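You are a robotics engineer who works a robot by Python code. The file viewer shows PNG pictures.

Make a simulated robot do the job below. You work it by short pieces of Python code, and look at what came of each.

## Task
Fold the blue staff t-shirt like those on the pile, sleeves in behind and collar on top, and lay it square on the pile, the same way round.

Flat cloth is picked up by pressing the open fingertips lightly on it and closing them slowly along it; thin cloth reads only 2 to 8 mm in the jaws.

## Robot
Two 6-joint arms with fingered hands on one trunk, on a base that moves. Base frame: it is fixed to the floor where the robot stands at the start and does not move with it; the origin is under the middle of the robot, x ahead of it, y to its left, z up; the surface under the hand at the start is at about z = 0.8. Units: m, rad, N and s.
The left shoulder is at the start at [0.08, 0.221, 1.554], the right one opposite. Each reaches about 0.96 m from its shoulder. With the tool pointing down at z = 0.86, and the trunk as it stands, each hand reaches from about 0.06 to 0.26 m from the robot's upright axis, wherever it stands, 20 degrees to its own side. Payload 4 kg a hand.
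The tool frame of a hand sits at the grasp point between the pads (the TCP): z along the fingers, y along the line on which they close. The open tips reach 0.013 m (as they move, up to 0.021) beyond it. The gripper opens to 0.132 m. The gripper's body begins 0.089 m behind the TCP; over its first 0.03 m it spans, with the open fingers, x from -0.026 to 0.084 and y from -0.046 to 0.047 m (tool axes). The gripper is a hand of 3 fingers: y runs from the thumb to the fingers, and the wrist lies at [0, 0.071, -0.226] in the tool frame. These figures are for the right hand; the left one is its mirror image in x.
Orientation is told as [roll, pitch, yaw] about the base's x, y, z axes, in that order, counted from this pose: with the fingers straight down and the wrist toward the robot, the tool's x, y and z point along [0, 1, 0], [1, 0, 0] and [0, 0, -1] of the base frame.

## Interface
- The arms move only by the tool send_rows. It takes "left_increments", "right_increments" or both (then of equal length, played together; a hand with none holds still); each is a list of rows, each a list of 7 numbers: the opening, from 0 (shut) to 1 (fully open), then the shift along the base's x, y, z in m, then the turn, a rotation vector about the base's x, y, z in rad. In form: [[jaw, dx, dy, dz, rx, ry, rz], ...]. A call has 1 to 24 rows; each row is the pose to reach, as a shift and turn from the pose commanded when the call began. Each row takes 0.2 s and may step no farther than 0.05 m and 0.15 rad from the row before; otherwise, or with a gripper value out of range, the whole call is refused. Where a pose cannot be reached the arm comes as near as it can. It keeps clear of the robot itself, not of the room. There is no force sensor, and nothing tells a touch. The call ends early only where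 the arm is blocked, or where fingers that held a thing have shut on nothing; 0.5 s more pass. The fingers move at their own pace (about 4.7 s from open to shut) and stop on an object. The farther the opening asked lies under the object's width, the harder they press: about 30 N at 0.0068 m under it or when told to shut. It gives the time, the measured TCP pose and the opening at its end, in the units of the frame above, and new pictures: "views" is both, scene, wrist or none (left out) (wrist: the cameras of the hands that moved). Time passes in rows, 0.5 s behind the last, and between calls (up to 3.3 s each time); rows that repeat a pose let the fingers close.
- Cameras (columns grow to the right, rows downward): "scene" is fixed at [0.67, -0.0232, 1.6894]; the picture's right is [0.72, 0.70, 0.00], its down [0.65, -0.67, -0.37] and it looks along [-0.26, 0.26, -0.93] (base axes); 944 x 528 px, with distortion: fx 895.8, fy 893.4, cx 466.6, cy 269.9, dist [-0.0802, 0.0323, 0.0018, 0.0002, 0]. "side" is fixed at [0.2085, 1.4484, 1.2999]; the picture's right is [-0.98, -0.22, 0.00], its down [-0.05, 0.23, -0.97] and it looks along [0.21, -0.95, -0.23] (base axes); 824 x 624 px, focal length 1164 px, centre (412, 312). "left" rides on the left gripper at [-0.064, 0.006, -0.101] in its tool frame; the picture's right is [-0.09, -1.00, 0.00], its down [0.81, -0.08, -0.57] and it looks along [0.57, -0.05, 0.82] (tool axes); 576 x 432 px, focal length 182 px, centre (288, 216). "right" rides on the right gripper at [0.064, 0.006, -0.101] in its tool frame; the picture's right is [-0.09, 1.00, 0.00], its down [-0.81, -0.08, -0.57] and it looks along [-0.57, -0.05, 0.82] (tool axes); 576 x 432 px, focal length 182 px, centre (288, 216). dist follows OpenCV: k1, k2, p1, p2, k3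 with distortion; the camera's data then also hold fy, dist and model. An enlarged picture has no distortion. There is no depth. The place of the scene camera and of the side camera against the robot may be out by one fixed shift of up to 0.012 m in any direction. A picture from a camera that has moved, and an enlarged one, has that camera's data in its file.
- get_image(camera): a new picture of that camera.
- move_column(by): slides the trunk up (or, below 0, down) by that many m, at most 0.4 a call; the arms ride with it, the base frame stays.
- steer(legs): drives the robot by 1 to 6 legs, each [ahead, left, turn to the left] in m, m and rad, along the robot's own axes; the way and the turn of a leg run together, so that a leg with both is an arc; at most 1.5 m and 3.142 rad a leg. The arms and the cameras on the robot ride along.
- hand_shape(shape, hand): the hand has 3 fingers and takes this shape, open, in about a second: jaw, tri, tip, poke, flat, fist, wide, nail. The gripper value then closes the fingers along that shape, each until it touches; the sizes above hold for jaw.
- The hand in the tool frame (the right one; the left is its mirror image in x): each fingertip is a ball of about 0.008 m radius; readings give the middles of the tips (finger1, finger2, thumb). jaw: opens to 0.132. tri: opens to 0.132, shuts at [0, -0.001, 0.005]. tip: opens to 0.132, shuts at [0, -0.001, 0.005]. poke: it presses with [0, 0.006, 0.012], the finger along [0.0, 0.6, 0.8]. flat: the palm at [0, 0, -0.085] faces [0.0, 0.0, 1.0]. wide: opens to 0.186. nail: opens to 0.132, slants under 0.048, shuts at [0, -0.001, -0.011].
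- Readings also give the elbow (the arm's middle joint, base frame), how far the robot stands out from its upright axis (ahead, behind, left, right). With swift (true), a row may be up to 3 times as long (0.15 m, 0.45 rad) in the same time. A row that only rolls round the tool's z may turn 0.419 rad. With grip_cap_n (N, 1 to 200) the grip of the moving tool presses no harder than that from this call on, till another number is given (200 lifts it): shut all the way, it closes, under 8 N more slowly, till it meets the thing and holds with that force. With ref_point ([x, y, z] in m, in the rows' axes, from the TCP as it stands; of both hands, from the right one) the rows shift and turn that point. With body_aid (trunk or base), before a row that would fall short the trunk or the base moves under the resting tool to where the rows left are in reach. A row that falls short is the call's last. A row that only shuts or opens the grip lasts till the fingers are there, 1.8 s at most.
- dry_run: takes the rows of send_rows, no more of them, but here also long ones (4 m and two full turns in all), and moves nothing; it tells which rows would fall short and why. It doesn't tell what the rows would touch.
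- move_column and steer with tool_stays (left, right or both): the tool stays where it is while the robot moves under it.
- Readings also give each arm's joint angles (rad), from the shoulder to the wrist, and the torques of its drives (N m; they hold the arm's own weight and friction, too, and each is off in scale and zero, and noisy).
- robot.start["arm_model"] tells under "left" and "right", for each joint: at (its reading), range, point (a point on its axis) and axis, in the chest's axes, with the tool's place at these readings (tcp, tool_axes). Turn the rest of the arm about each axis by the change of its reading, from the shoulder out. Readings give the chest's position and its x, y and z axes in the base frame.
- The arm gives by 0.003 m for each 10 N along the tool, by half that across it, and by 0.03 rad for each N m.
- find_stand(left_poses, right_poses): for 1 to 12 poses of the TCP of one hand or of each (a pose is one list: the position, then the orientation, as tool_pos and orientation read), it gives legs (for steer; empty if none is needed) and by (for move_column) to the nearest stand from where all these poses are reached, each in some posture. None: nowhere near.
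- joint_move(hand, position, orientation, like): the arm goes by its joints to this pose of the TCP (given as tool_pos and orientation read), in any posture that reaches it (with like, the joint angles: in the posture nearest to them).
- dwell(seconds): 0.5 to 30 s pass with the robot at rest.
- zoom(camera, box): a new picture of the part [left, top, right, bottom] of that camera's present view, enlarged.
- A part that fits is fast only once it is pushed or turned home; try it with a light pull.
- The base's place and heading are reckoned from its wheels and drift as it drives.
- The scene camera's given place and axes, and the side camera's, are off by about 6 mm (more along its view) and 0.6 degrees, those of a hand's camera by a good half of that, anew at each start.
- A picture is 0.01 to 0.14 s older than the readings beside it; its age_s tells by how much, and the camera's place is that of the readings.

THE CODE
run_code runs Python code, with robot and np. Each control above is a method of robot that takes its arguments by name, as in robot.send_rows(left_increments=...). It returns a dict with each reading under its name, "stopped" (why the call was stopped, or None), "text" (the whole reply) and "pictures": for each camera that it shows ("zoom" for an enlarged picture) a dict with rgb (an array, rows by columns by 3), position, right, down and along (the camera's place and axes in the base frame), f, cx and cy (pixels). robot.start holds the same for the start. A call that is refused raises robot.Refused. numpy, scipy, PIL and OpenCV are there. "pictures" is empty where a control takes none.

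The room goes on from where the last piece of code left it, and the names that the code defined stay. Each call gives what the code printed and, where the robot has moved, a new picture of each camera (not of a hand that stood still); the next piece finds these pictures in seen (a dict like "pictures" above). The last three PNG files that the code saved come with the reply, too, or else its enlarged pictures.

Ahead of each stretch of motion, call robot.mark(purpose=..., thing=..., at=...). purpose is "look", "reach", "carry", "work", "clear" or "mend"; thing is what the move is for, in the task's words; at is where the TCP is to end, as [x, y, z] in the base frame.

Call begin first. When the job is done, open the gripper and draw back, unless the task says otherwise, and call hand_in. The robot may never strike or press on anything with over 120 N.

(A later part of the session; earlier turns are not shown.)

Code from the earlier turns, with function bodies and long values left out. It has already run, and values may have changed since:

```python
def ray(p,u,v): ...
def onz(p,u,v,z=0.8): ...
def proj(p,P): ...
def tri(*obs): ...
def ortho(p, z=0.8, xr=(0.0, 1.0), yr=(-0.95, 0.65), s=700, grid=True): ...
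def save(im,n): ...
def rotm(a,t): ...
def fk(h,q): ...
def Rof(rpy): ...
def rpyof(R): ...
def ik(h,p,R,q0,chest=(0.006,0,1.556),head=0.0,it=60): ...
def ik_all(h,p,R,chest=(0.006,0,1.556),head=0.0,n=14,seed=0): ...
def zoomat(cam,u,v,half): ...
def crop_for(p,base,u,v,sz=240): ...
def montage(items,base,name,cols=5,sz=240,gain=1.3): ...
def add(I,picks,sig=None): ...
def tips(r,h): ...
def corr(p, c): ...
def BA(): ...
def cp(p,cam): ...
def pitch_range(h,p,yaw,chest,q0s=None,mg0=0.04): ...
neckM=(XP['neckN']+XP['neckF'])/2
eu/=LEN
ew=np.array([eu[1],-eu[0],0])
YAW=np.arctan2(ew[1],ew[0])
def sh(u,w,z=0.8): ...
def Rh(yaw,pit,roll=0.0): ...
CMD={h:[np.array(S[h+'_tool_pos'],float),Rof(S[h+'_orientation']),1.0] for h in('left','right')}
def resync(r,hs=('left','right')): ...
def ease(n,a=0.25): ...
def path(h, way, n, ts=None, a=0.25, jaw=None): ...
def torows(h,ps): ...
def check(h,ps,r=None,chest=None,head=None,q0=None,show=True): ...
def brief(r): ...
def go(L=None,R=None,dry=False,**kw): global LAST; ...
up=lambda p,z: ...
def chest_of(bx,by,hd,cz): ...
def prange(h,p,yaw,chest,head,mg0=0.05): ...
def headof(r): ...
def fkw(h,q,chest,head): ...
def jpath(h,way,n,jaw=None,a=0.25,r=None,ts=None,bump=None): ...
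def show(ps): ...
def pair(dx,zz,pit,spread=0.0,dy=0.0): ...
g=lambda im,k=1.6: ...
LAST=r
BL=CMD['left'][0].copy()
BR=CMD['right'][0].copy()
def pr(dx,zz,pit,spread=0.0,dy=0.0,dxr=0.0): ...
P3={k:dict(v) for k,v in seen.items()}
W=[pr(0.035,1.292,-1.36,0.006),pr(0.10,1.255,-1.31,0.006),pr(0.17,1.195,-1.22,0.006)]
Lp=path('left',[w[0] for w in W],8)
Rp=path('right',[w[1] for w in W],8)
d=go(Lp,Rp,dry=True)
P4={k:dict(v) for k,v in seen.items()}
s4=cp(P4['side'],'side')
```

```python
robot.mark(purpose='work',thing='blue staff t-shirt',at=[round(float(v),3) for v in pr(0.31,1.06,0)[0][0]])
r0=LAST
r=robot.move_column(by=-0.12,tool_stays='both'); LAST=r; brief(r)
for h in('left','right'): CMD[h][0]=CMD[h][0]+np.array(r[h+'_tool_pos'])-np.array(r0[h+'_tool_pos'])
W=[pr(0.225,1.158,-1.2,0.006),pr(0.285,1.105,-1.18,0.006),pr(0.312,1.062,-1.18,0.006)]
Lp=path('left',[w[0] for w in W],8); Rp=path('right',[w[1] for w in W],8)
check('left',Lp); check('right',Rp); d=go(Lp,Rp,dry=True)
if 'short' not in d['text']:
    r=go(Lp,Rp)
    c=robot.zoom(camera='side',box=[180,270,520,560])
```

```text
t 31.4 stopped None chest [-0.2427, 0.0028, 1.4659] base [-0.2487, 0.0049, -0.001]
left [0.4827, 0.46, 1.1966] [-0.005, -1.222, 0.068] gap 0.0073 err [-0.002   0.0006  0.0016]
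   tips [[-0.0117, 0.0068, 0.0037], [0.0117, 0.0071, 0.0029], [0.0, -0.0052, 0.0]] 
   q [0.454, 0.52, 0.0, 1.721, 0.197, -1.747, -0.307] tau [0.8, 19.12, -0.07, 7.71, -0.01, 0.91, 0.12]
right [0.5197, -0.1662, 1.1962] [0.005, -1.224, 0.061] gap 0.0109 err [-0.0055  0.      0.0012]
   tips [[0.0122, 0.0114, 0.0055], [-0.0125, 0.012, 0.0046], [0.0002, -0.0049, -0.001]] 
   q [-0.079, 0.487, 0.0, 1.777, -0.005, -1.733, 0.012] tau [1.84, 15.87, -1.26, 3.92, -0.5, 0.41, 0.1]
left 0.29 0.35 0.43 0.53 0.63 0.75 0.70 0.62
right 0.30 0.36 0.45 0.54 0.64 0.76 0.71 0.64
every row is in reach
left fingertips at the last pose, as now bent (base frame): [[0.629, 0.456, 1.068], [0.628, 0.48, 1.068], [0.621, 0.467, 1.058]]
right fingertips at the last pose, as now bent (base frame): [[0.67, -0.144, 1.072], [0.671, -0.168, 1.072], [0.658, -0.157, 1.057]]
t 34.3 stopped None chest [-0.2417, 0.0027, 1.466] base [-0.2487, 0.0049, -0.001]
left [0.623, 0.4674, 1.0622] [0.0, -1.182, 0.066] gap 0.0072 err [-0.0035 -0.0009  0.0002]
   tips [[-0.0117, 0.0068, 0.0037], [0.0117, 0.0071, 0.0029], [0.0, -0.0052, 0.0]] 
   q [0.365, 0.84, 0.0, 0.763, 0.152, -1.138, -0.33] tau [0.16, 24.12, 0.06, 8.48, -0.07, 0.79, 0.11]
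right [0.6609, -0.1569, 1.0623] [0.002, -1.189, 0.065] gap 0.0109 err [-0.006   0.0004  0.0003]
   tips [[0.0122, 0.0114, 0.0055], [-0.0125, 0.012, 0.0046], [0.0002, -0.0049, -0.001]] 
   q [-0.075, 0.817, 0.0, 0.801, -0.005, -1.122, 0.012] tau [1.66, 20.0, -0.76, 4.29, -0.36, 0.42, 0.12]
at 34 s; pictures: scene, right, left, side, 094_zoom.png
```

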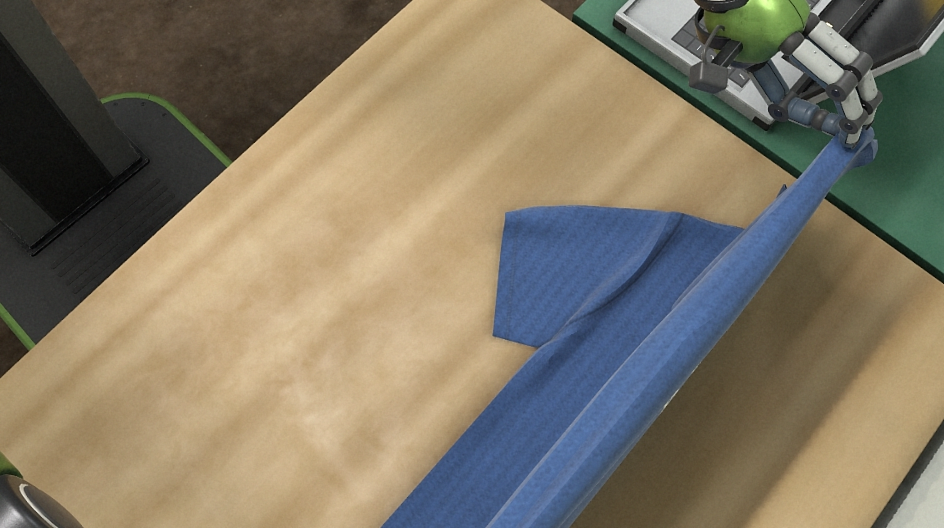

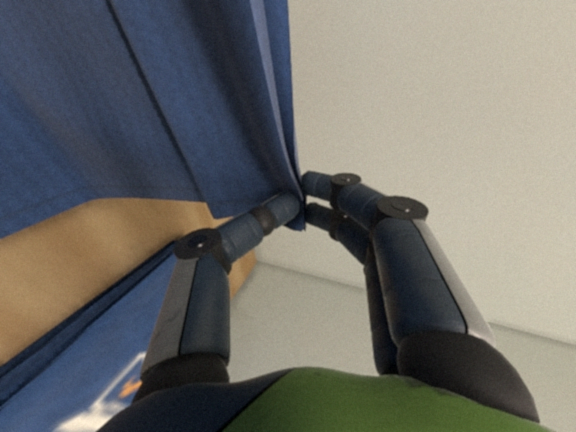

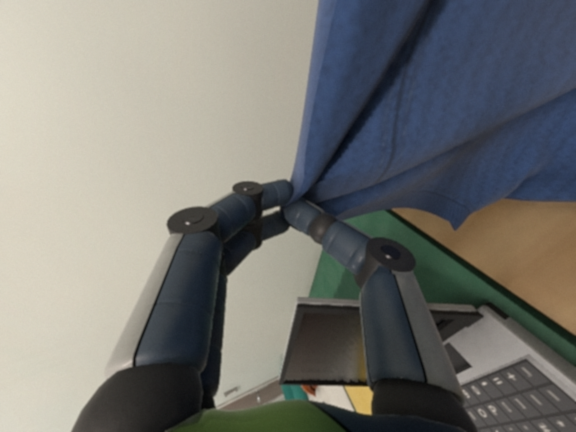

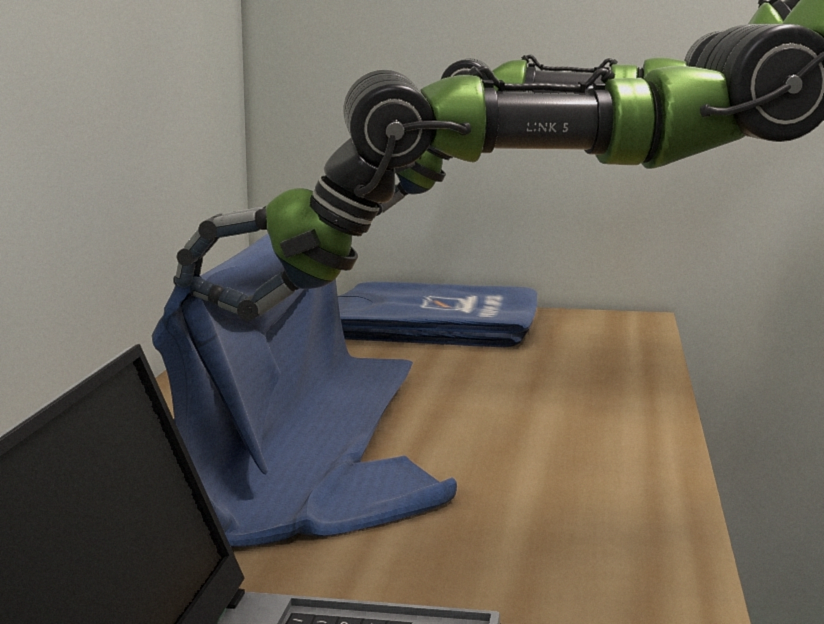

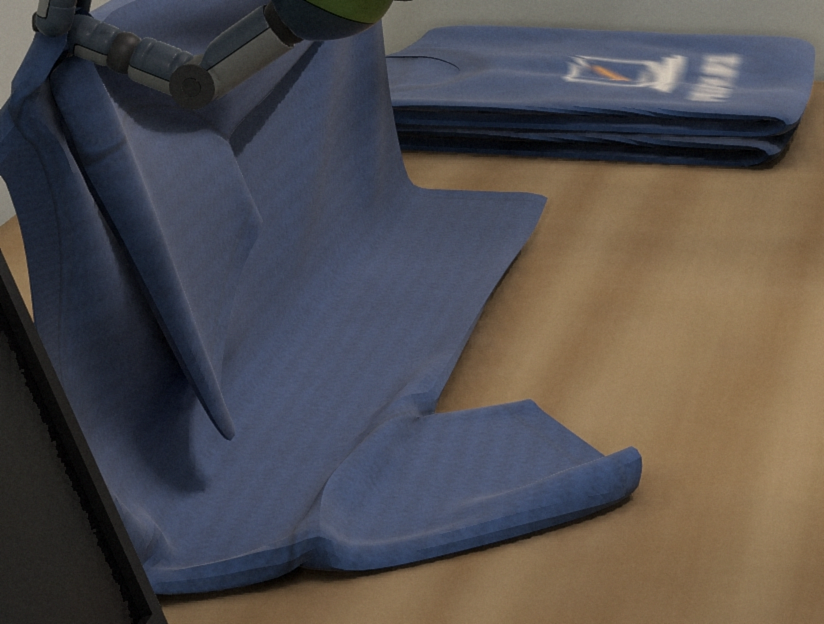

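```python
P5={k:dict(v) for k,v in seen.items()}
s5=cp(P5['side'],'side'); c5=cp(P5['scene'],'scene')
def uw(v): return (round(float((neckM-v)@eu),4),round(float((v-neckM)@ew),4))
for n,v in [('pit sc',onz(c5,539,348,0.803)),('pit sd',onz(s5,360,461,0.803)),('seam mid',onz(c5,460,437,0.803)),('seam low',onz(c5,384,526,0.803)),('hem sd',onz(s5,411,362,0.803)),('sl tip',onz(c5,505,212,0.82)),('sl low',onz(c5,493,336,0.803)),('shoulder seam',onz(c5,680,212,0.81)),('hem bend',onz(s5,349,357,0.81))]:
    print(n,v.round(4),uw(v))
for h in('left','right'): print(h,uw(np.array(LAST[h+'_tool_pos'])))
print('near sleeve tip/neck F',tri((cp(P5['left'],'left'),456,229),(c5,785,185)))
I5=montage([('Lth5','side',196,287),('Lf5','side',184,275),('Lth5','scene',838,125),('Lf5','scene',851,137)],P5,'m1.png',cols=4,sz=300,gain=1.6)
for cam,p in(('side',s5),('scene',c5)): print(cam,proj(p,tips(LAST,'left')).round(1))
save(ortho(c5,z=0.803,xr=(0.2,0.9),yr=(-0.3,0.65),s=900),'o.png')
```

```text
pit sc [0.5329 0.2231 0.803 ] (0.2761, 0.0293)
pit sd [0.5353 0.2213 0.803 ] (0.278, 0.0316)
seam mid [0.5403 0.1009 0.803 ] (0.3985, 0.029)
seam low [ 0.5494 -0.0114  0.803 ] (0.5111, 0.0311)
hem sd [ 0.5671 -0.1904  0.803 ] (0.6909, 0.0375)
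sl tip [0.4061 0.3038 0.82  ] (0.1876, -0.0922)
sl low [0.4904 0.1992 0.803 ] (0.2973, -0.0147)
shoulder seam [0.538  0.4416 0.81  ] (0.0583, 0.0481)
hem bend [ 0.6584 -0.1728  0.81  ] (0.6791, 0.1298)
left (0.0379, 0.1345)
right (0.6633, 0.1332)
near sleeve tip/neck F (array([0.60393394, 0.51296901, 0.86581167]), [0.001, 0.001])
side [[193.  275.3]
 [185.  280. ]
 [197.5 288.5]]
scene [[847.7 136. ]
 [862.2 116.5]
 [842.3 127.1]]
at 35 s; pictures: m1.png, o.png
```

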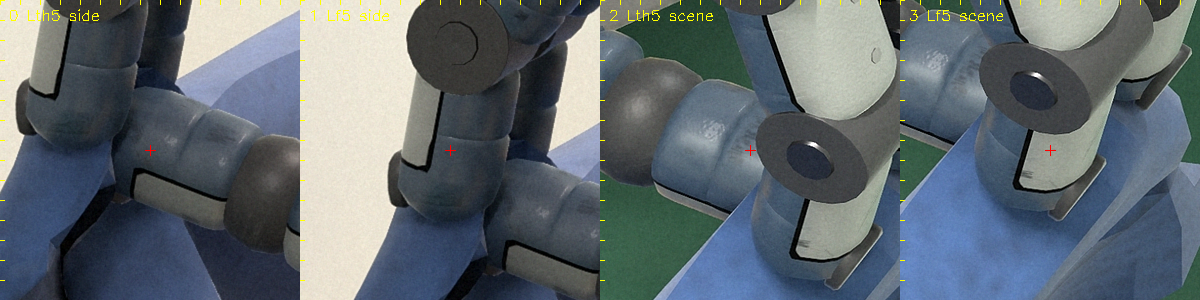

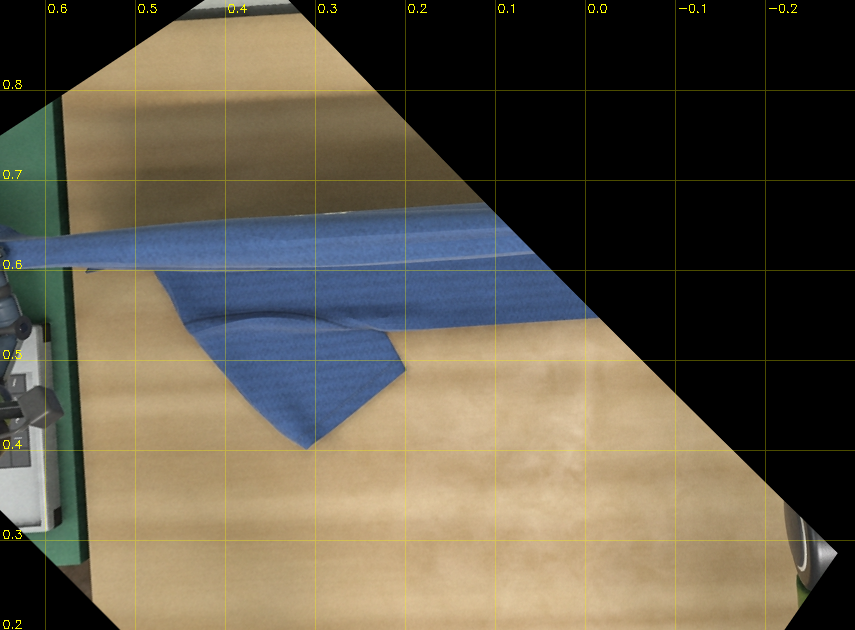

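```python
def ony(p,u,v,y):
    o,d=ray(p,u,v); return o+d*(y-o[1])/d[1]
for y in (0.3,0.35,0.4):
    v=ony(s5,266,473,y); print(v.round(4),uw(v),proj(cp(P5['left'],'left'),v).round(0),proj(cp(P5['right'],'right'),v).round(0))
v=ony(s5,281,367,0.2); print('low corner',v.round(4),uw(v))
a=robot.zoom(camera='left',box=[300,0,576,230])['pictures']['zoom']; save(g(a['rgb'],1.8),'a.png')
```

```text
[0.6218 0.3    0.8112] (0.2049, 0.1228) [744. -88.] [-10000. -10000.]
[0.6034 0.35   0.8322] (0.1538, 0.1076) [670.  27.] [-10000. -10000.]
[0.585  0.4    0.8532] (0.1028, 0.0924) [610. 123.] [-10000. -10000.]
low corner [0.6358 0.2    0.9037] (0.3056, 0.1305)
at 35 s; pictures: a.png
```

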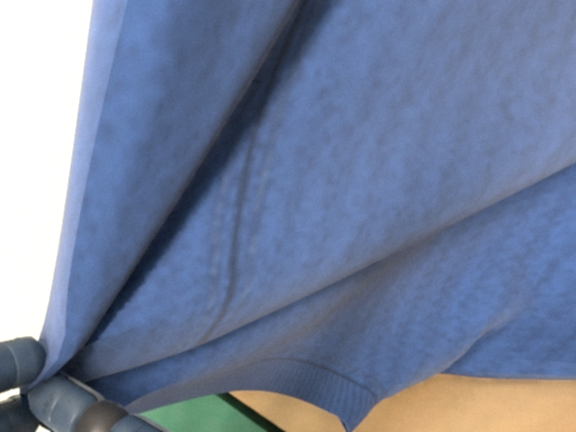

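```python
CL=CMD['left'][0].copy(); CR=CMD['right'][0].copy()
def pr2(dl,dr,zz,pit,spread=0.0):
    return ((up(CL+ew*dl+eu*(spread/2),zz),Rh(YAW,pit)),(up(CR+ew*dr+eu*(-spread/2),zz),Rh(YAW,pit)))
W=[pr2(-0.012,-0.011,1.038,-1.13),pr2(-0.065,-0.06,1.012,-1.05),pr2(-0.155,-0.142,0.915,-0.82)]
robot.mark(purpose='work',thing='blue staff t-shirt',at=[round(float(v),3) for v in pr2(-0.252,0,0.822,0)[0][0]])
Lp=path('left',[w[0] for w in W],11); Rp=path('right',[w[1] for w in W],11)
check('left',Lp); check('right',Rp); d=go(Lp,Rp,dry=True)
if 'short' not in d['text']:
    r=go(Lp,Rp)
    c=robot.zoom(camera='side',box=[200,320,520,570])
```

```text
left 0.62 0.60 0.69 0.74 0.68 0.63 0.60 0.57 0.57 0.57 0.57
right 0.63 0.61 0.68 0.77 0.70 0.65 0.62 0.60 0.59 0.59 0.59
every row is in reach
left fingertips at the last pose, as now bent (base frame): [[0.476, 0.446, 0.919], [0.475, 0.47, 0.919], [0.465, 0.458, 0.912]]
right fingertips at the last pose, as now bent (base frame): [[0.53, -0.153, 0.921], [0.532, -0.177, 0.921], [0.515, -0.166, 0.912]]
t 37.3 stopped None chest [-0.2426, 0.0026, 1.466] base [-0.2487, 0.0049, -0.001]
left [0.4685, 0.4578, 0.916] [0.004, -0.822, 0.061] gap 0.007 err [-0.0033 -0.0008  0.001 ]
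   tips [[-0.0117, 0.0068, 0.0037], [0.0117, 0.0071, 0.0029], [-0.0003, -0.004, -0.0001]] 
   q [0.412, 0.525, 0.0, 1.047, 0.04, -1.452, -0.351] tau [-0.17, 18.95, -0.11, 7.69, -0.24, 0.56, 0.08]
right [0.5193, -0.166, 0.9161] [0.003, -0.826, 0.063] gap 0.0106 err [-0.0059  0.0002  0.0011]
   tips [[0.0117, 0.0112, 0.0048], [-0.0125, 0.012, 0.0046], [-0.0002, -0.0062, 0.0003]] 
   q [-0.077, 0.539, 0.0, 1.023, 0.002, -1.431, 0.012] tau [1.45, 16.29, -0.85, 4.22, -0.28, 0.06, 0.14]
at 37 s; pictures: scene, right, left, side, 103_zoom.png
```

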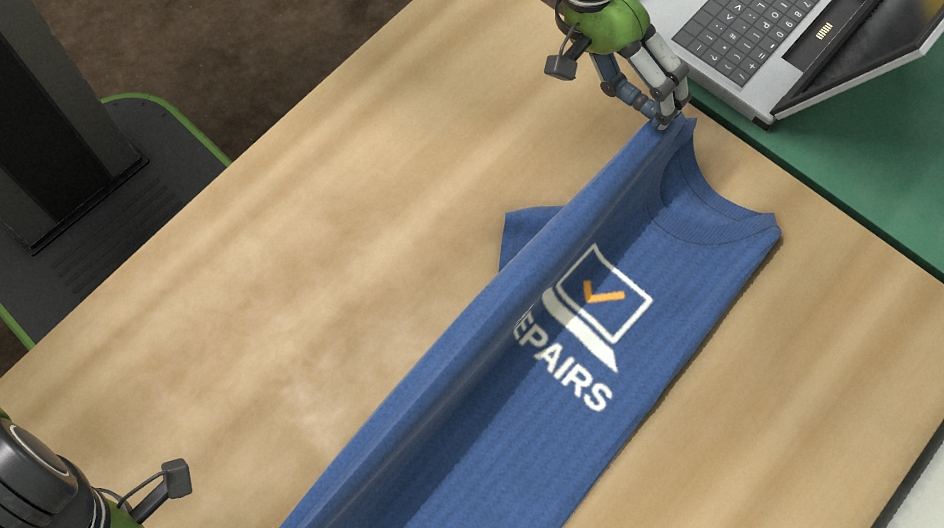

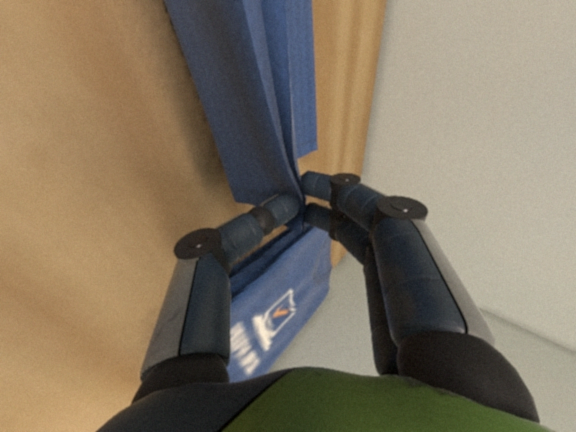

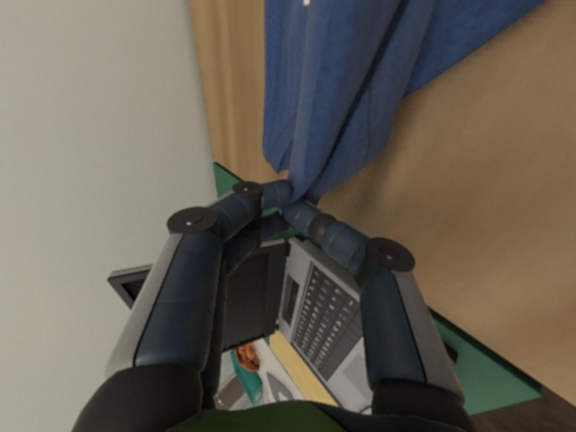

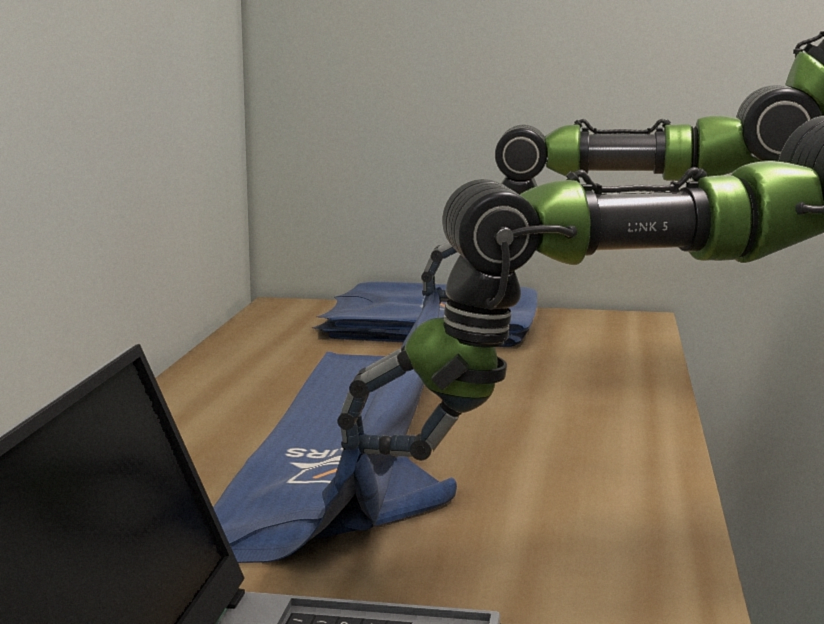

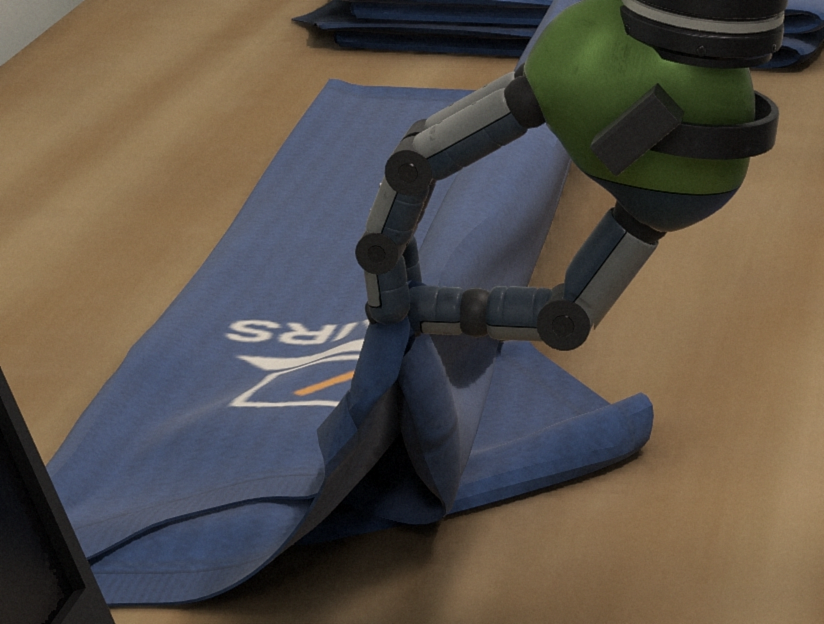

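```python
P6={k:dict(v) for k,v in seen.items()}
s6=cp(P6['side'],'side'); c6=cp(P6['scene'],'scene')
for n,v in [('fold2 top',onz(c6,781,236,0.81)),('fold2',onz(c6,672,385,0.81)),('fold2 low',onz(c6,565,527,0.808)),('fold2 hem',onz(s6,327,353,0.81)),('fold2 hem R',onz(cp(P6['right'],'right'),317,150,0.81)),('neckF',onz(c6,776,213,0.808)),('baseR',onz(c6,620,373,0.818)),('scrTR',onz(c6,653,302,0.818)),('far sl tip',onz(c6,505,212,0.82))]:
    print(n,v.round(4),uw(v))
for h in('left','right'): print(h,uw(np.array(LAST[h+'_tool_pos'])))
save(ortho(c6,z=0.812,xr=(0.2,0.9),yr=(-0.3,0.65),s=900),'o.png')
a=robot.zoom(camera='right',box=[150,0,400,260])['pictures']['zoom']; save(g(a['rgb'],1.6),'a.png')
```

```text
fold2 top [0.6343 0.4971 0.81  ] (0.009, 0.1476)
fold2 [0.6559 0.2869 0.81  ] (0.2201, 0.1561)
fold2 low [0.6732 0.1092 0.808 ] (0.3985, 0.1621)
fold2 hem [ 0.697  -0.1868  0.81  ] (0.6954, 0.1674)
fold2 hem R [ 0.6975 -0.1784  0.81  ] (0.6871, 0.1684)
neckF [0.6135 0.5165 0.808 ] (-0.0117, 0.1281)
baseR [0.6108 0.257  0.818 ] (0.2472, 0.1091)
scrTR [0.5852 0.338  0.818 ] (0.1647, 0.0887)
far sl tip [0.4061 0.3038 0.82  ] (0.1876, -0.0922)
left (0.0378, -0.0203)
right (0.6636, -0.0086)
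at 38 s; pictures: o.png, a.png
```

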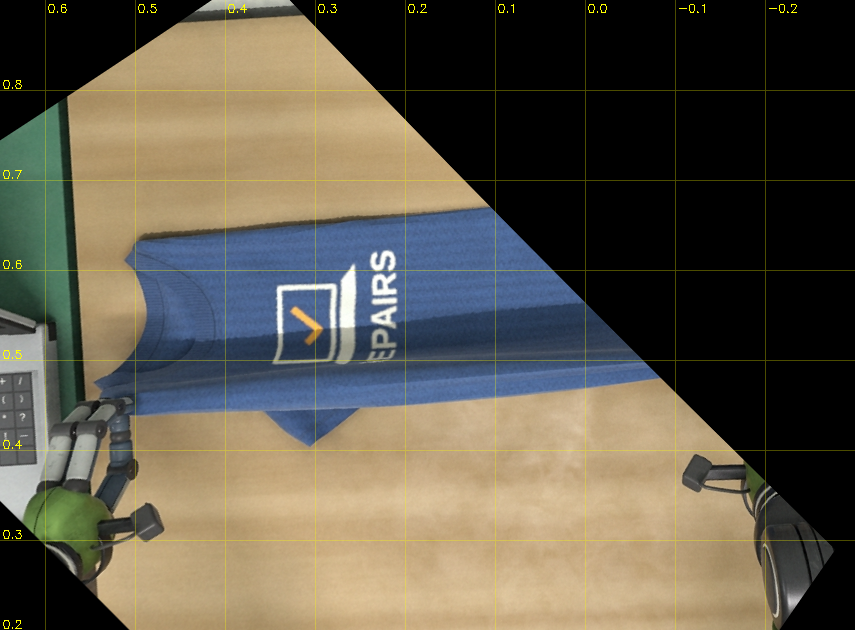

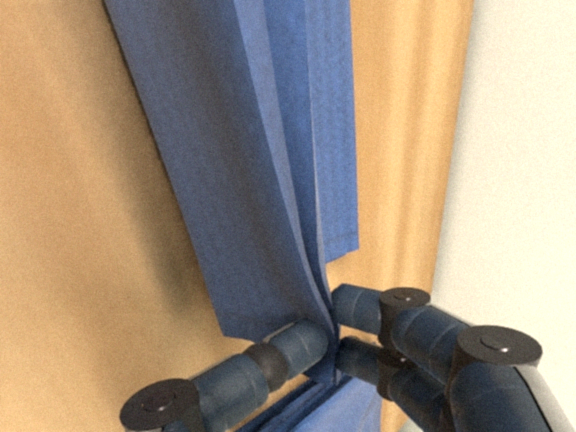

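```python
r6=cp(P6['right'],'right')
for y in (-0.19,-0.2): v=ony(r6,235,203,y); print('near flap hem corner',v.round(4),uw(v))
W=[pr2(-0.222,-0.197,0.908,-0.78)]
robot.mark(purpose='work',thing='blue staff t-shirt',at=[round(float(v),3) for v in W[-1][0][0]])
Lp=path('left',[w[0] for w in W],7); Rp=path('right',[w[1] for w in W],7)
check('left',Lp); check('right',Rp); d=go(Lp,Rp,dry=True)
if 'short' not in d['text']:
    r=go(Lp,Rp)
    c=robot.zoom(camera='side',box=[200,320,560,590])
```

```text
near flap hem corner [ 0.5199 -0.19    0.8393] (0.6875, -0.0095)
near flap hem corner [ 0.5294 -0.2     0.8212] (0.6981, -0.0007)
left 0.56 0.53 0.51 0.48 0.46 0.44 0.43
right 0.59 0.56 0.54 0.51 0.49 0.47 0.46
every row is in reach
left fingertips at the last pose, as now bent (base frame): [[0.409, 0.442, 0.912], [0.408, 0.466, 0.912], [0.399, 0.453, 0.906]]
right fingertips at the last pose, as now bent (base frame): [[0.475, -0.157, 0.913], [0.477, -0.181, 0.914], [0.46, -0.17, 0.904]]
t 39.8 stopped None chest [-0.2436, 0.0025, 1.466] base [-0.2487, 0.0049, -0.001]
left [0.4012, 0.4534, 0.9095] [0.003, -0.782, 0.061] gap 0.007 err [-0.0037 -0.001   0.0015]
   tips [[-0.0117, 0.0068, 0.0037], [0.0117, 0.0071, 0.0029], [-0.0003, -0.004, -0.0001]] 
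   q [0.452, 0.351, 0.0, 1.312, 0.03, -1.583, -0.387] tau [0.45, 15.86, -0.11, 8.04, -0.21, 0.46, 0.03]
right [0.4643, -0.1693, 0.9083] [0.002, -0.785, 0.065] gap 0.0106 err [-0.006   0.0004  0.0003]
   tips [[0.0117, 0.0112, 0.0048], [-0.0125, 0.012, 0.0046], [-0.0002, -0.0062, 0.0003]] 
   q [-0.079, 0.387, 0.0, 1.253, 0.0, -1.55, 0.016] tau [1.1, 13.94, -0.71, 4.07, -0.41, 0.04, 0.19]
at 40 s; pictures: scene, right, left, side, 108_zoom.png
```

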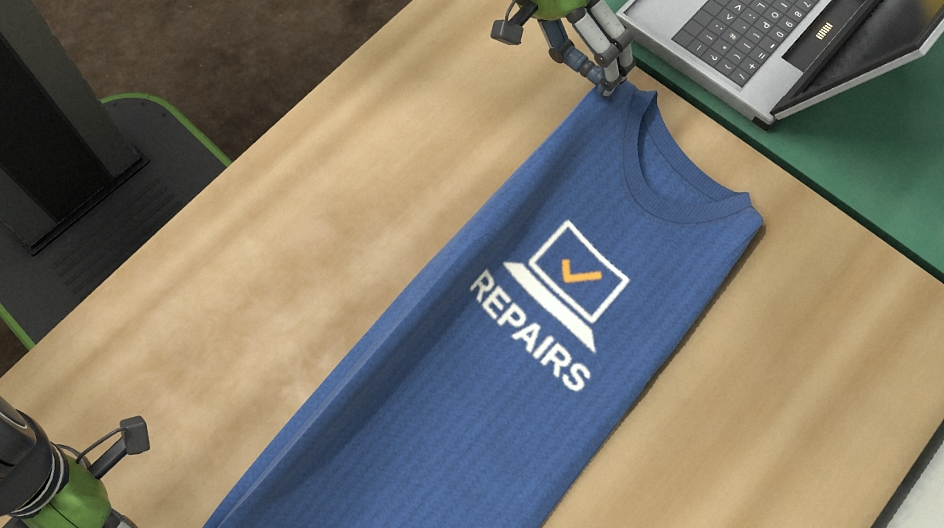

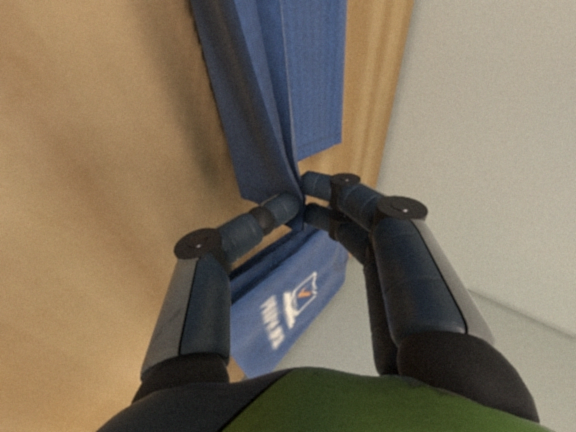

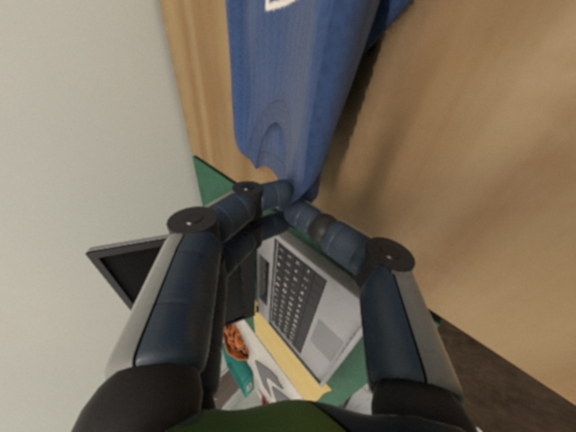

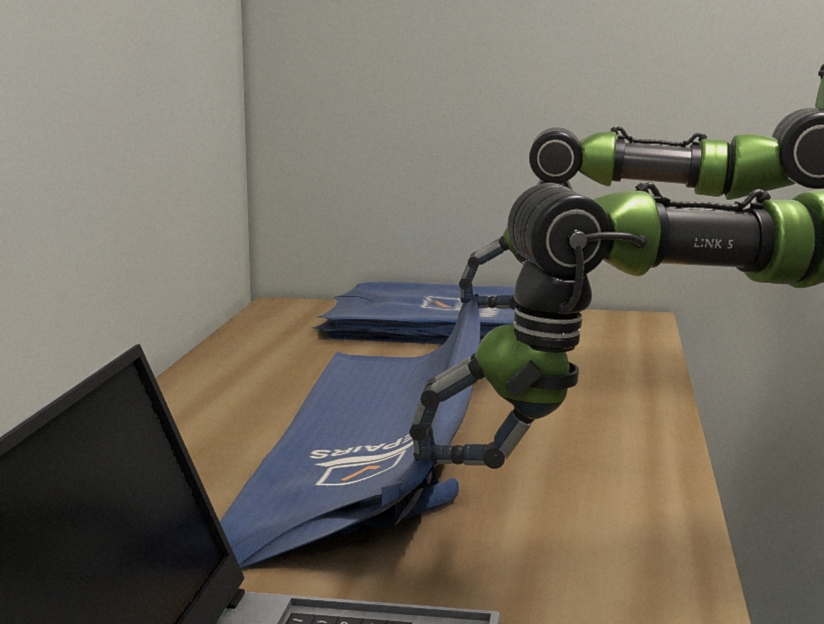

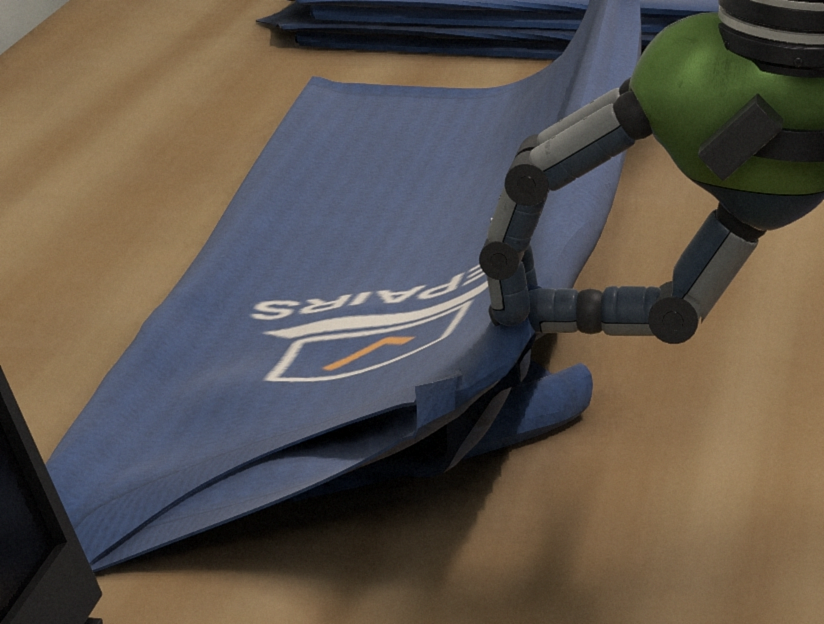

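```python
P7={k:dict(v) for k,v in seen.items()}
s7=cp(P7['side'],'side'); c7=cp(P7['scene'],'scene'); r7=cp(P7['right'],'right')
for n,v in [('fold2 top',onz(c7,764,222,0.81)),('fold2',onz(c7,652,379,0.81)),('fold2 low',onz(c7,543,527,0.808)),('fold2 hem',onz(s7,336,353,0.81)),('fold2 hem R',onz(r7,342,142,0.81)),('neckF',onz(c7,749,193,0.812)),('baseR',onz(c7,596,354,0.818)),('scrTR',onz(c7,630,280,0.818))]:
    print(n,v.round(4),uw(v))
print(tri((c7,596,354),(s7,310,461)),tri((c7,630,280),(s7,316,484)))
for h in('left','right'): print(h,uw(np.array(LAST[h+'_tool_pos'])))
for y in (-0.19,-0.2): v=ony(r7,242,199,y); print('near flap hem corner',v.round(4),uw(v))
a=robot.zoom(camera='right',box=[150,0,400,260])['pictures']['zoom']; b=robot.zoom(camera='left',box=[200,0,450,260])['pictures']['zoom']
save(g(np.hstack([a['rgb'],b['rgb']]),1.7),'a.png')
```

```text
fold2 top [0.6109 0.4973 0.81  ] (0.0073, 0.1243)
fold2 [0.6374 0.2775 0.81  ] (0.2283, 0.137)
fold2 low [0.6582 0.0945 0.808 ] (0.4122, 0.1463)
fold2 hem [ 0.6836 -0.1898  0.81  ] (0.6976, 0.1539)
fold2 hem R [ 0.6883 -0.1766  0.81  ] (0.6848, 0.1593)
neckF [0.5776 0.5124 0.812 ] (-0.0099, 0.092)
baseR [0.5805 0.2548 0.818 ] (0.2474, 0.0787)
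scrTR [0.5523 0.3397 0.818 ] (0.161, 0.0559)
(array([0.58199836, 0.25716333, 0.81266257]), [0.0022, 0.0022]) (array([0.55220179, 0.33879838, 0.81985268]), [0.0004, 0.0004])
left (0.038, -0.0877)
right (0.6634, -0.0637)
near flap hem corner [ 0.4678 -0.19    0.8365] (0.6843, -0.0615)
near flap hem corner [ 0.4776 -0.2     0.8179] (0.6949, -0.0524)
at 41 s; pictures: a.png
```

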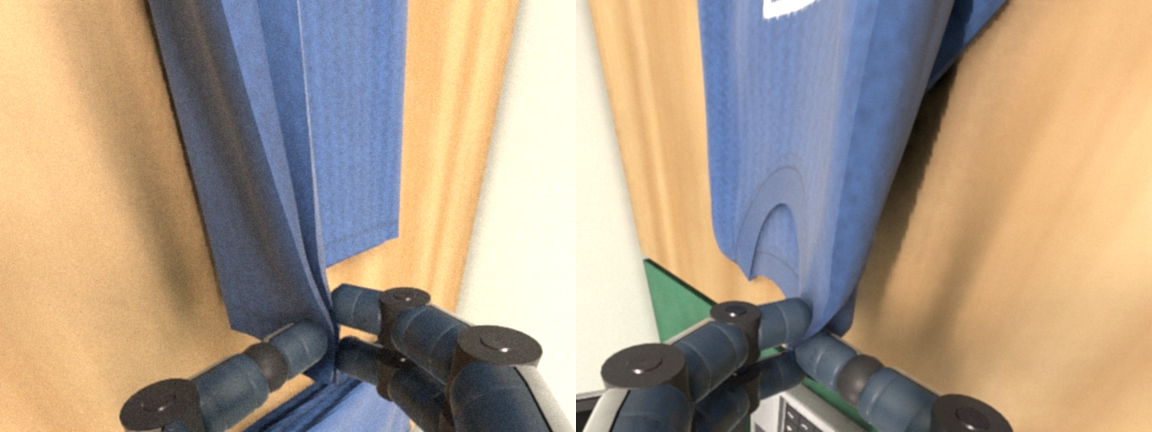

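```python
W=[pr2(-0.208,-0.175,0.925,-0.82),pr2(-0.184,-0.141,0.917,-0.82),pr2(-0.192,-0.147,0.897,-0.78),pr2(-0.245,-0.198,0.853,-0.68),pr2(-0.283,-0.235,0.824,-0.6)]
robot.mark(purpose='work',thing='blue staff t-shirt',at=[round(float(v),3) for v in W[-1][0][0]])
ts=np.array([0,0.18,0.36,0.48,0.78,1.0])
Lp=path('left',[w[0] for w in W],18,ts=ts,a=0.15); Rp=path('right',[w[1] for w in W],18,ts=ts,a=0.15)
check('left',Lp); check('right',Rp); d=go(Lp,Rp,dry=True)
if 'short' not in d['text']:
    r=go(Lp,Rp)
    c=robot.zoom(camera='side',box=[220,320,600,600])
```

```text
left 0.43 0.43 0.43 0.44 0.46 0.49 0.51 0.51 0.52 0.51 0.50 0.49 0.48 0.47 0.46 0.46 0.45 0.45
right 0.46 0.46 0.47 0.49 0.52 0.57 0.60 0.61 0.62 0.61 0.60 0.58 0.56 0.55 0.53 0.52 0.51 0.51
every row is in reach
left fingertips at the last pose, as now bent (base frame): [[0.349, 0.438, 0.826], [0.347, 0.462, 0.826], [0.337, 0.45, 0.823]]
right fingertips at the last pose, as now bent (base frame): [[0.438, -0.159, 0.827], [0.44, -0.183, 0.827], [0.422, -0.172, 0.821]]
t 44.7 stopped None chest [-0.2435, 0.0025, 1.466] base [-0.2487, 0.0049, -0.001]
left [0.3401, 0.4493, 0.8255] [0.003, -0.604, 0.061] gap 0.0069 err [-0.0039 -0.0013  0.0015]
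   tips [[-0.0117, 0.0068, 0.0037], [0.0117, 0.0071, 0.0029], [-0.0003, -0.004, -0.0001]] 
   q [0.468, 0.311, 0.0, 1.173, -0.04, -1.566, -0.405] tau [0.27, 14.34, 0.06, 7.61, -0.38, 0.17, 0.03]
right [0.4259, -0.172, 0.8244] [0.002, -0.606, 0.065] gap 0.0105 err [-0.0065  0.0001  0.0004]
   tips [[0.0117, 0.0112, 0.0048], [-0.0125, 0.012, 0.0046], [-0.0002, -0.0062, 0.0003]] 
   q [-0.079, 0.424, 0.0, 0.997, 0.003, -1.511, 0.014] tau [1.36, 14.65, -0.84, 3.43, -0.35, -0.11, 0.05]
at 45 s; pictures: scene, right, left, side, 114_zoom.png
```

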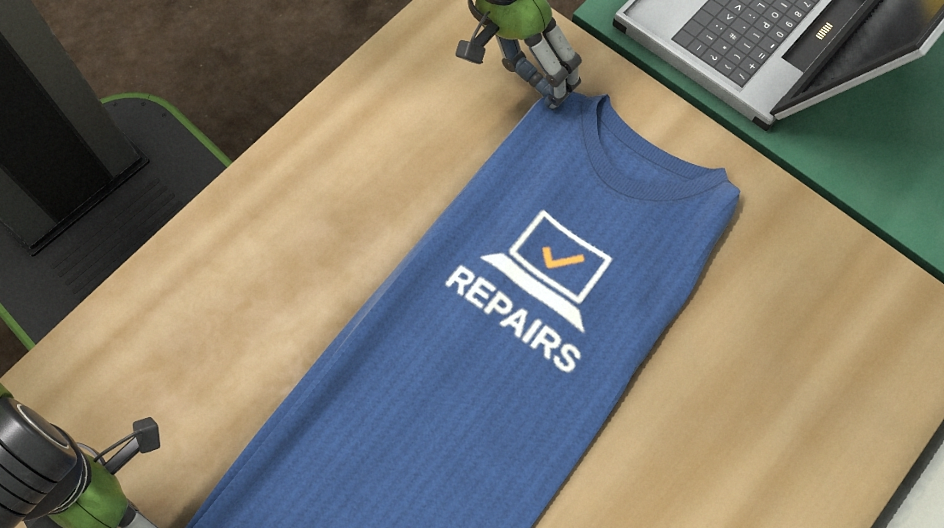

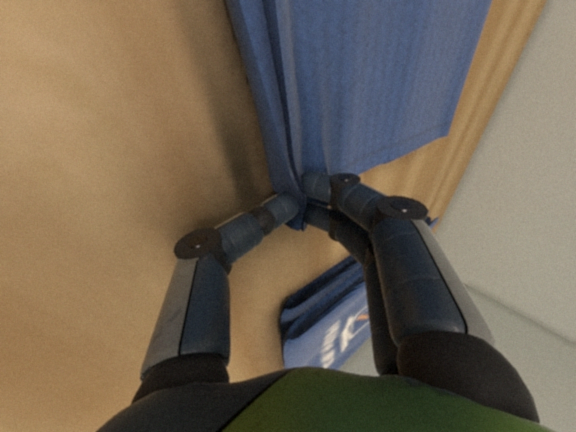

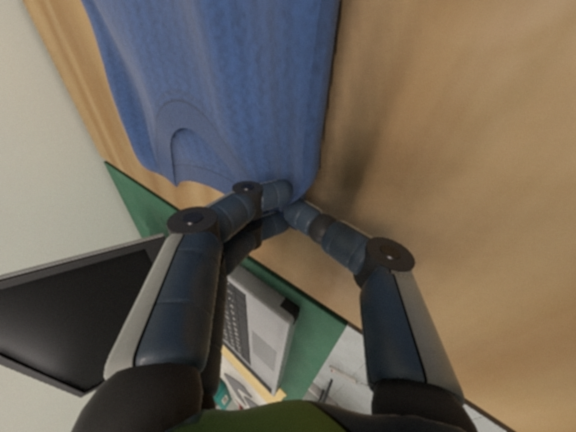

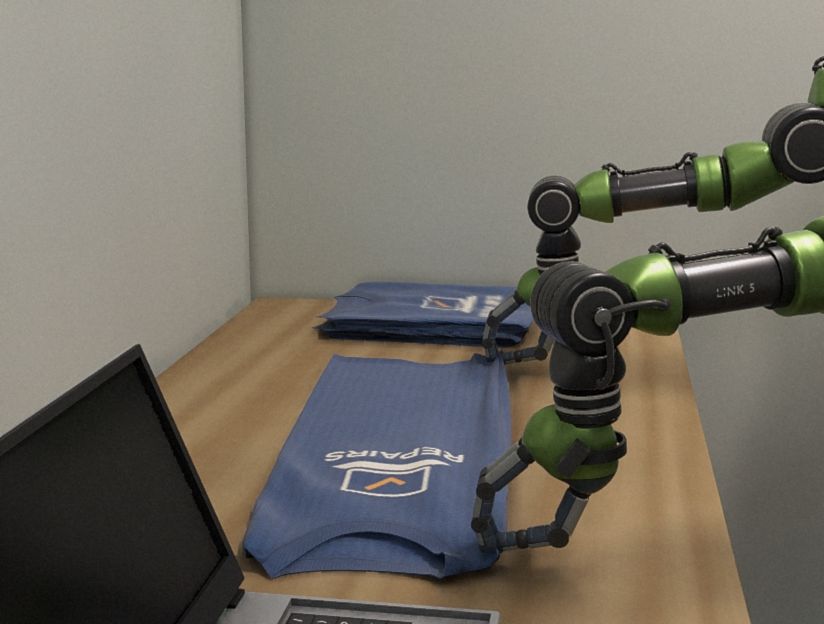

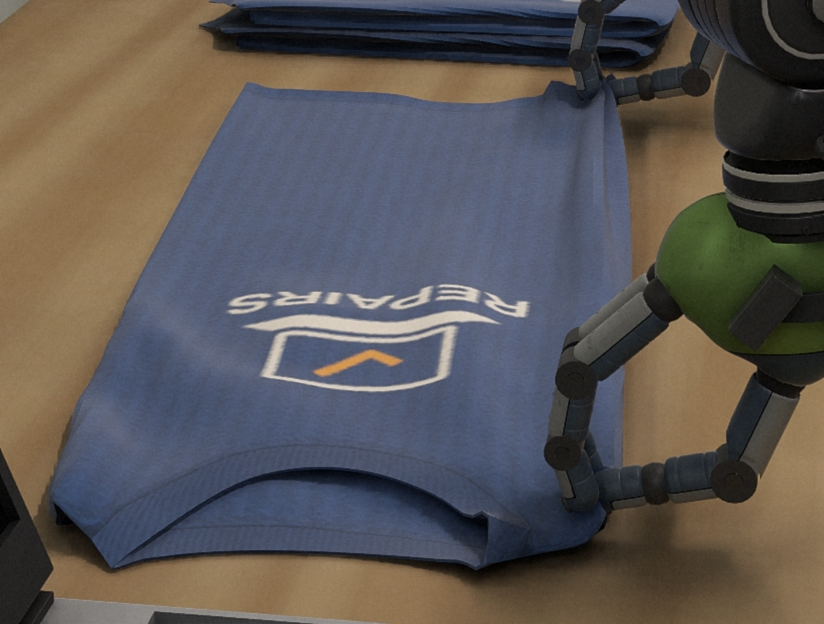

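```python
P8={k:dict(v) for k,v in seen.items()}
s8=cp(P8['side'],'side'); c8=cp(P8['scene'],'scene'); r8=cp(P8['right'],'right')
for n,v in [('fold2 top',onz(c8,741,193,0.815)),('fold2',onz(c8,640,372,0.81)),('fold2 low',onz(c8,534,527,0.808)),('fold2 hem',onz(s8,333,355,0.81)),('fold2 hem R',onz(r8,448,135,0.81)),('neckF',onz(c8,724,168,0.808)),('neckN',onz(c8,608,95,0.81)),('baseR',onz(c8,585,333,0.818)),('baseL',onz(c8,480,257,0.818)),
  ('fold1 top',onz(c8,520,122,0.815)),('fold1',onz(c8,400,264,0.815)),('fold1 low',onz(c8,190,526,0.815))]:
    print(n,v.round(4),uw(v))
for h in('left','right'): print(h,uw(np.array(LAST[h+'_tool_pos'])))
save(ortho(c8,z=0.812,xr=(0.2,0.9),yr=(-0.3,0.65),s=900),'o.png')
a=robot.zoom(camera='right',box=[150,40,470,280])['pictures']['zoom']; b=robot.zoom(camera='left',box=[110,40,430,280])['pictures']['zoom']
save(g(np.hstack([a['rgb'],b['rgb']]),1.7),'a.png')
```

```text
fold2 top [0.5717 0.5043 0.815 ] (-0.0022, 0.0856)
fold2 [0.624  0.2745 0.81  ] (0.2305, 0.1234)
fold2 low [0.6521 0.0885 0.808 ] (0.4179, 0.1398)
fold2 hem [ 0.6849 -0.1781  0.81  ] (0.686, 0.1559)
fold2 hem R [ 0.7009 -0.1652  0.81  ] (0.6742, 0.1726)
neckF [0.538  0.5197 0.808 ] (-0.0196, 0.0529)
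neckN [0.3838 0.4987 0.81  ] (-0.0083, -0.1023)
baseR [0.5577 0.2635 0.818 ] (0.2373, 0.0565)
baseL [0.4231 0.2483 0.818 ] (0.244, -0.0787)
fold1 top [0.3387 0.3987 0.815 ] (0.0887, -0.1535)
fold1 [0.3681 0.1844 0.815 ] (0.3044, -0.1376)
fold1 low [ 0.4206 -0.1428  0.815 ] (0.6342, -0.1057)
left (0.0382, -0.149)
right (0.6637, -0.1022)
at 45 s; pictures: o.png, a.png
```

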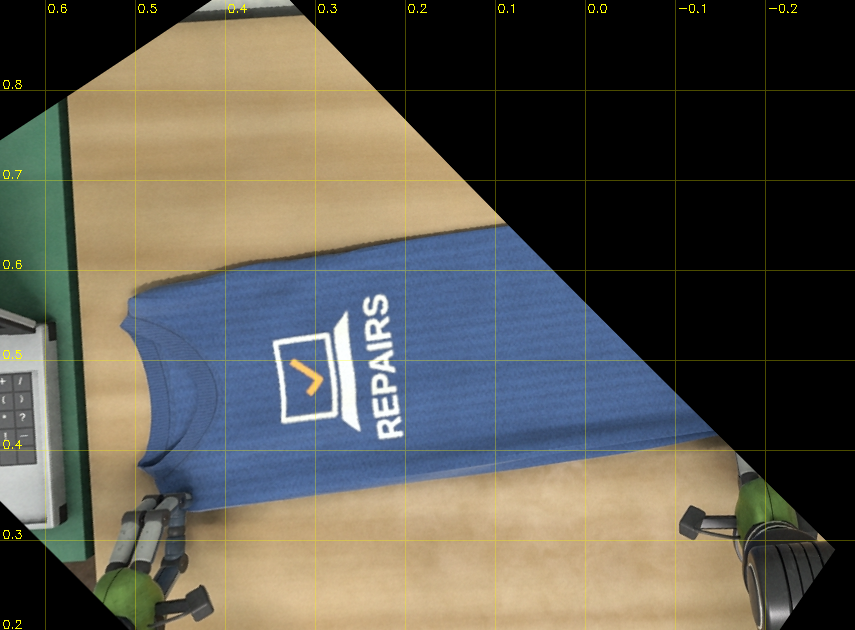

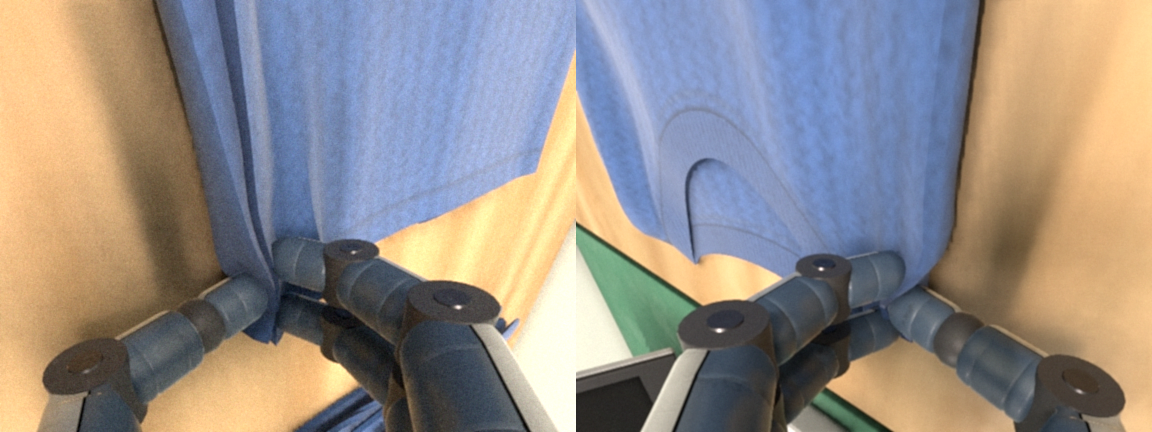

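```python
robot.mark(purpose='clear',thing='blue staff t-shirt',at=[0.29,0.445,0.90])
def release_path(h):
    p0=CMD[h][0].copy(); out=[]
    jw=[0.1,0.14,0.18,0.22,0.26,0.30,0.34,0.38,0.42,0.46,0.5,0.54,0.58]
    dx=[0,-0.002,-0.005,-0.008,-0.012,-0.017,-0.024,-0.032,-0.04,-0.047,-0.052,-0.055,-0.056]
    dz=[0,0.001,0.0025,0.004,0.0055,0.007,0.009,0.013,0.022,0.037,0.055,0.069,0.075]
    for j,a,b in zip(jw,dx,dz): out.append((p0+ew*a+[0,0,b],Rh(YAW,-0.6-b*2.0),j))
    return out
Lp=release_path('left'); Rp=release_path('right')
check('left',Lp); check('right',Rp); d=go(Lp,Rp,dry=True)
if 'short' not in d['text']:
    r=go(Lp,Rp)
    c=robot.zoom(camera='side',box=[220,320,600,600])
```

```text
left 0.45 0.44 0.44 0.43 0.42 0.42 0.41 0.39 0.38 0.36 0.34 0.32 0.32
right 0.51 0.50 0.49 0.48 0.47 0.46 0.45 0.43 0.41 0.38 0.36 0.35 0.34
every row is in reach
left fingertips at the last pose, as now bent (base frame): [[0.293, 0.435, 0.902], [0.291, 0.459, 0.903], [0.282, 0.446, 0.897]]
right fingertips at the last pose, as now bent (base frame): [[0.381, -0.162, 0.904], [0.383, -0.186, 0.904], [0.366, -0.175, 0.896]]
t 48.6 stopped None chest [-0.2444, 0.0024, 1.466] base [-0.2487, 0.0049, -0.001]
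left [0.2842, 0.4458, 0.9001] [0.003, -0.751, 0.061] gap 0.078 err [-0.0039 -0.0013  0.0011]
   tips [[-0.0122, 0.0458, 0.0062], [0.0118, 0.0467, 0.0057], [0.0001, -0.0462, 0.0048]] 
   q [0.553, 0.073, 0.0, 1.665, 0.024, -1.688, -0.489] tau [-0.88, 10.07, -0.16, 8.14, -0.06, 0.36, -0.02]
right [0.3702, -0.1757, 0.8997] [0.005, -0.752, 0.063] gap 0.0777 err [-0.0063 -0.0001  0.0007]
   tips [[0.0124, 0.0456, 0.0059], [-0.0126, 0.0458, 0.0042], [0.0009, -0.0472, 0.0052]] 
   q [-0.08, 0.141, 0.0, 1.58, 0.003, -1.663, 0.016] tau [1.16, 9.95, -0.69, 4.31, -0.15, -0.02, 0.03]
at 49 s; pictures: scene, right, left, side, 120_zoom.png
```

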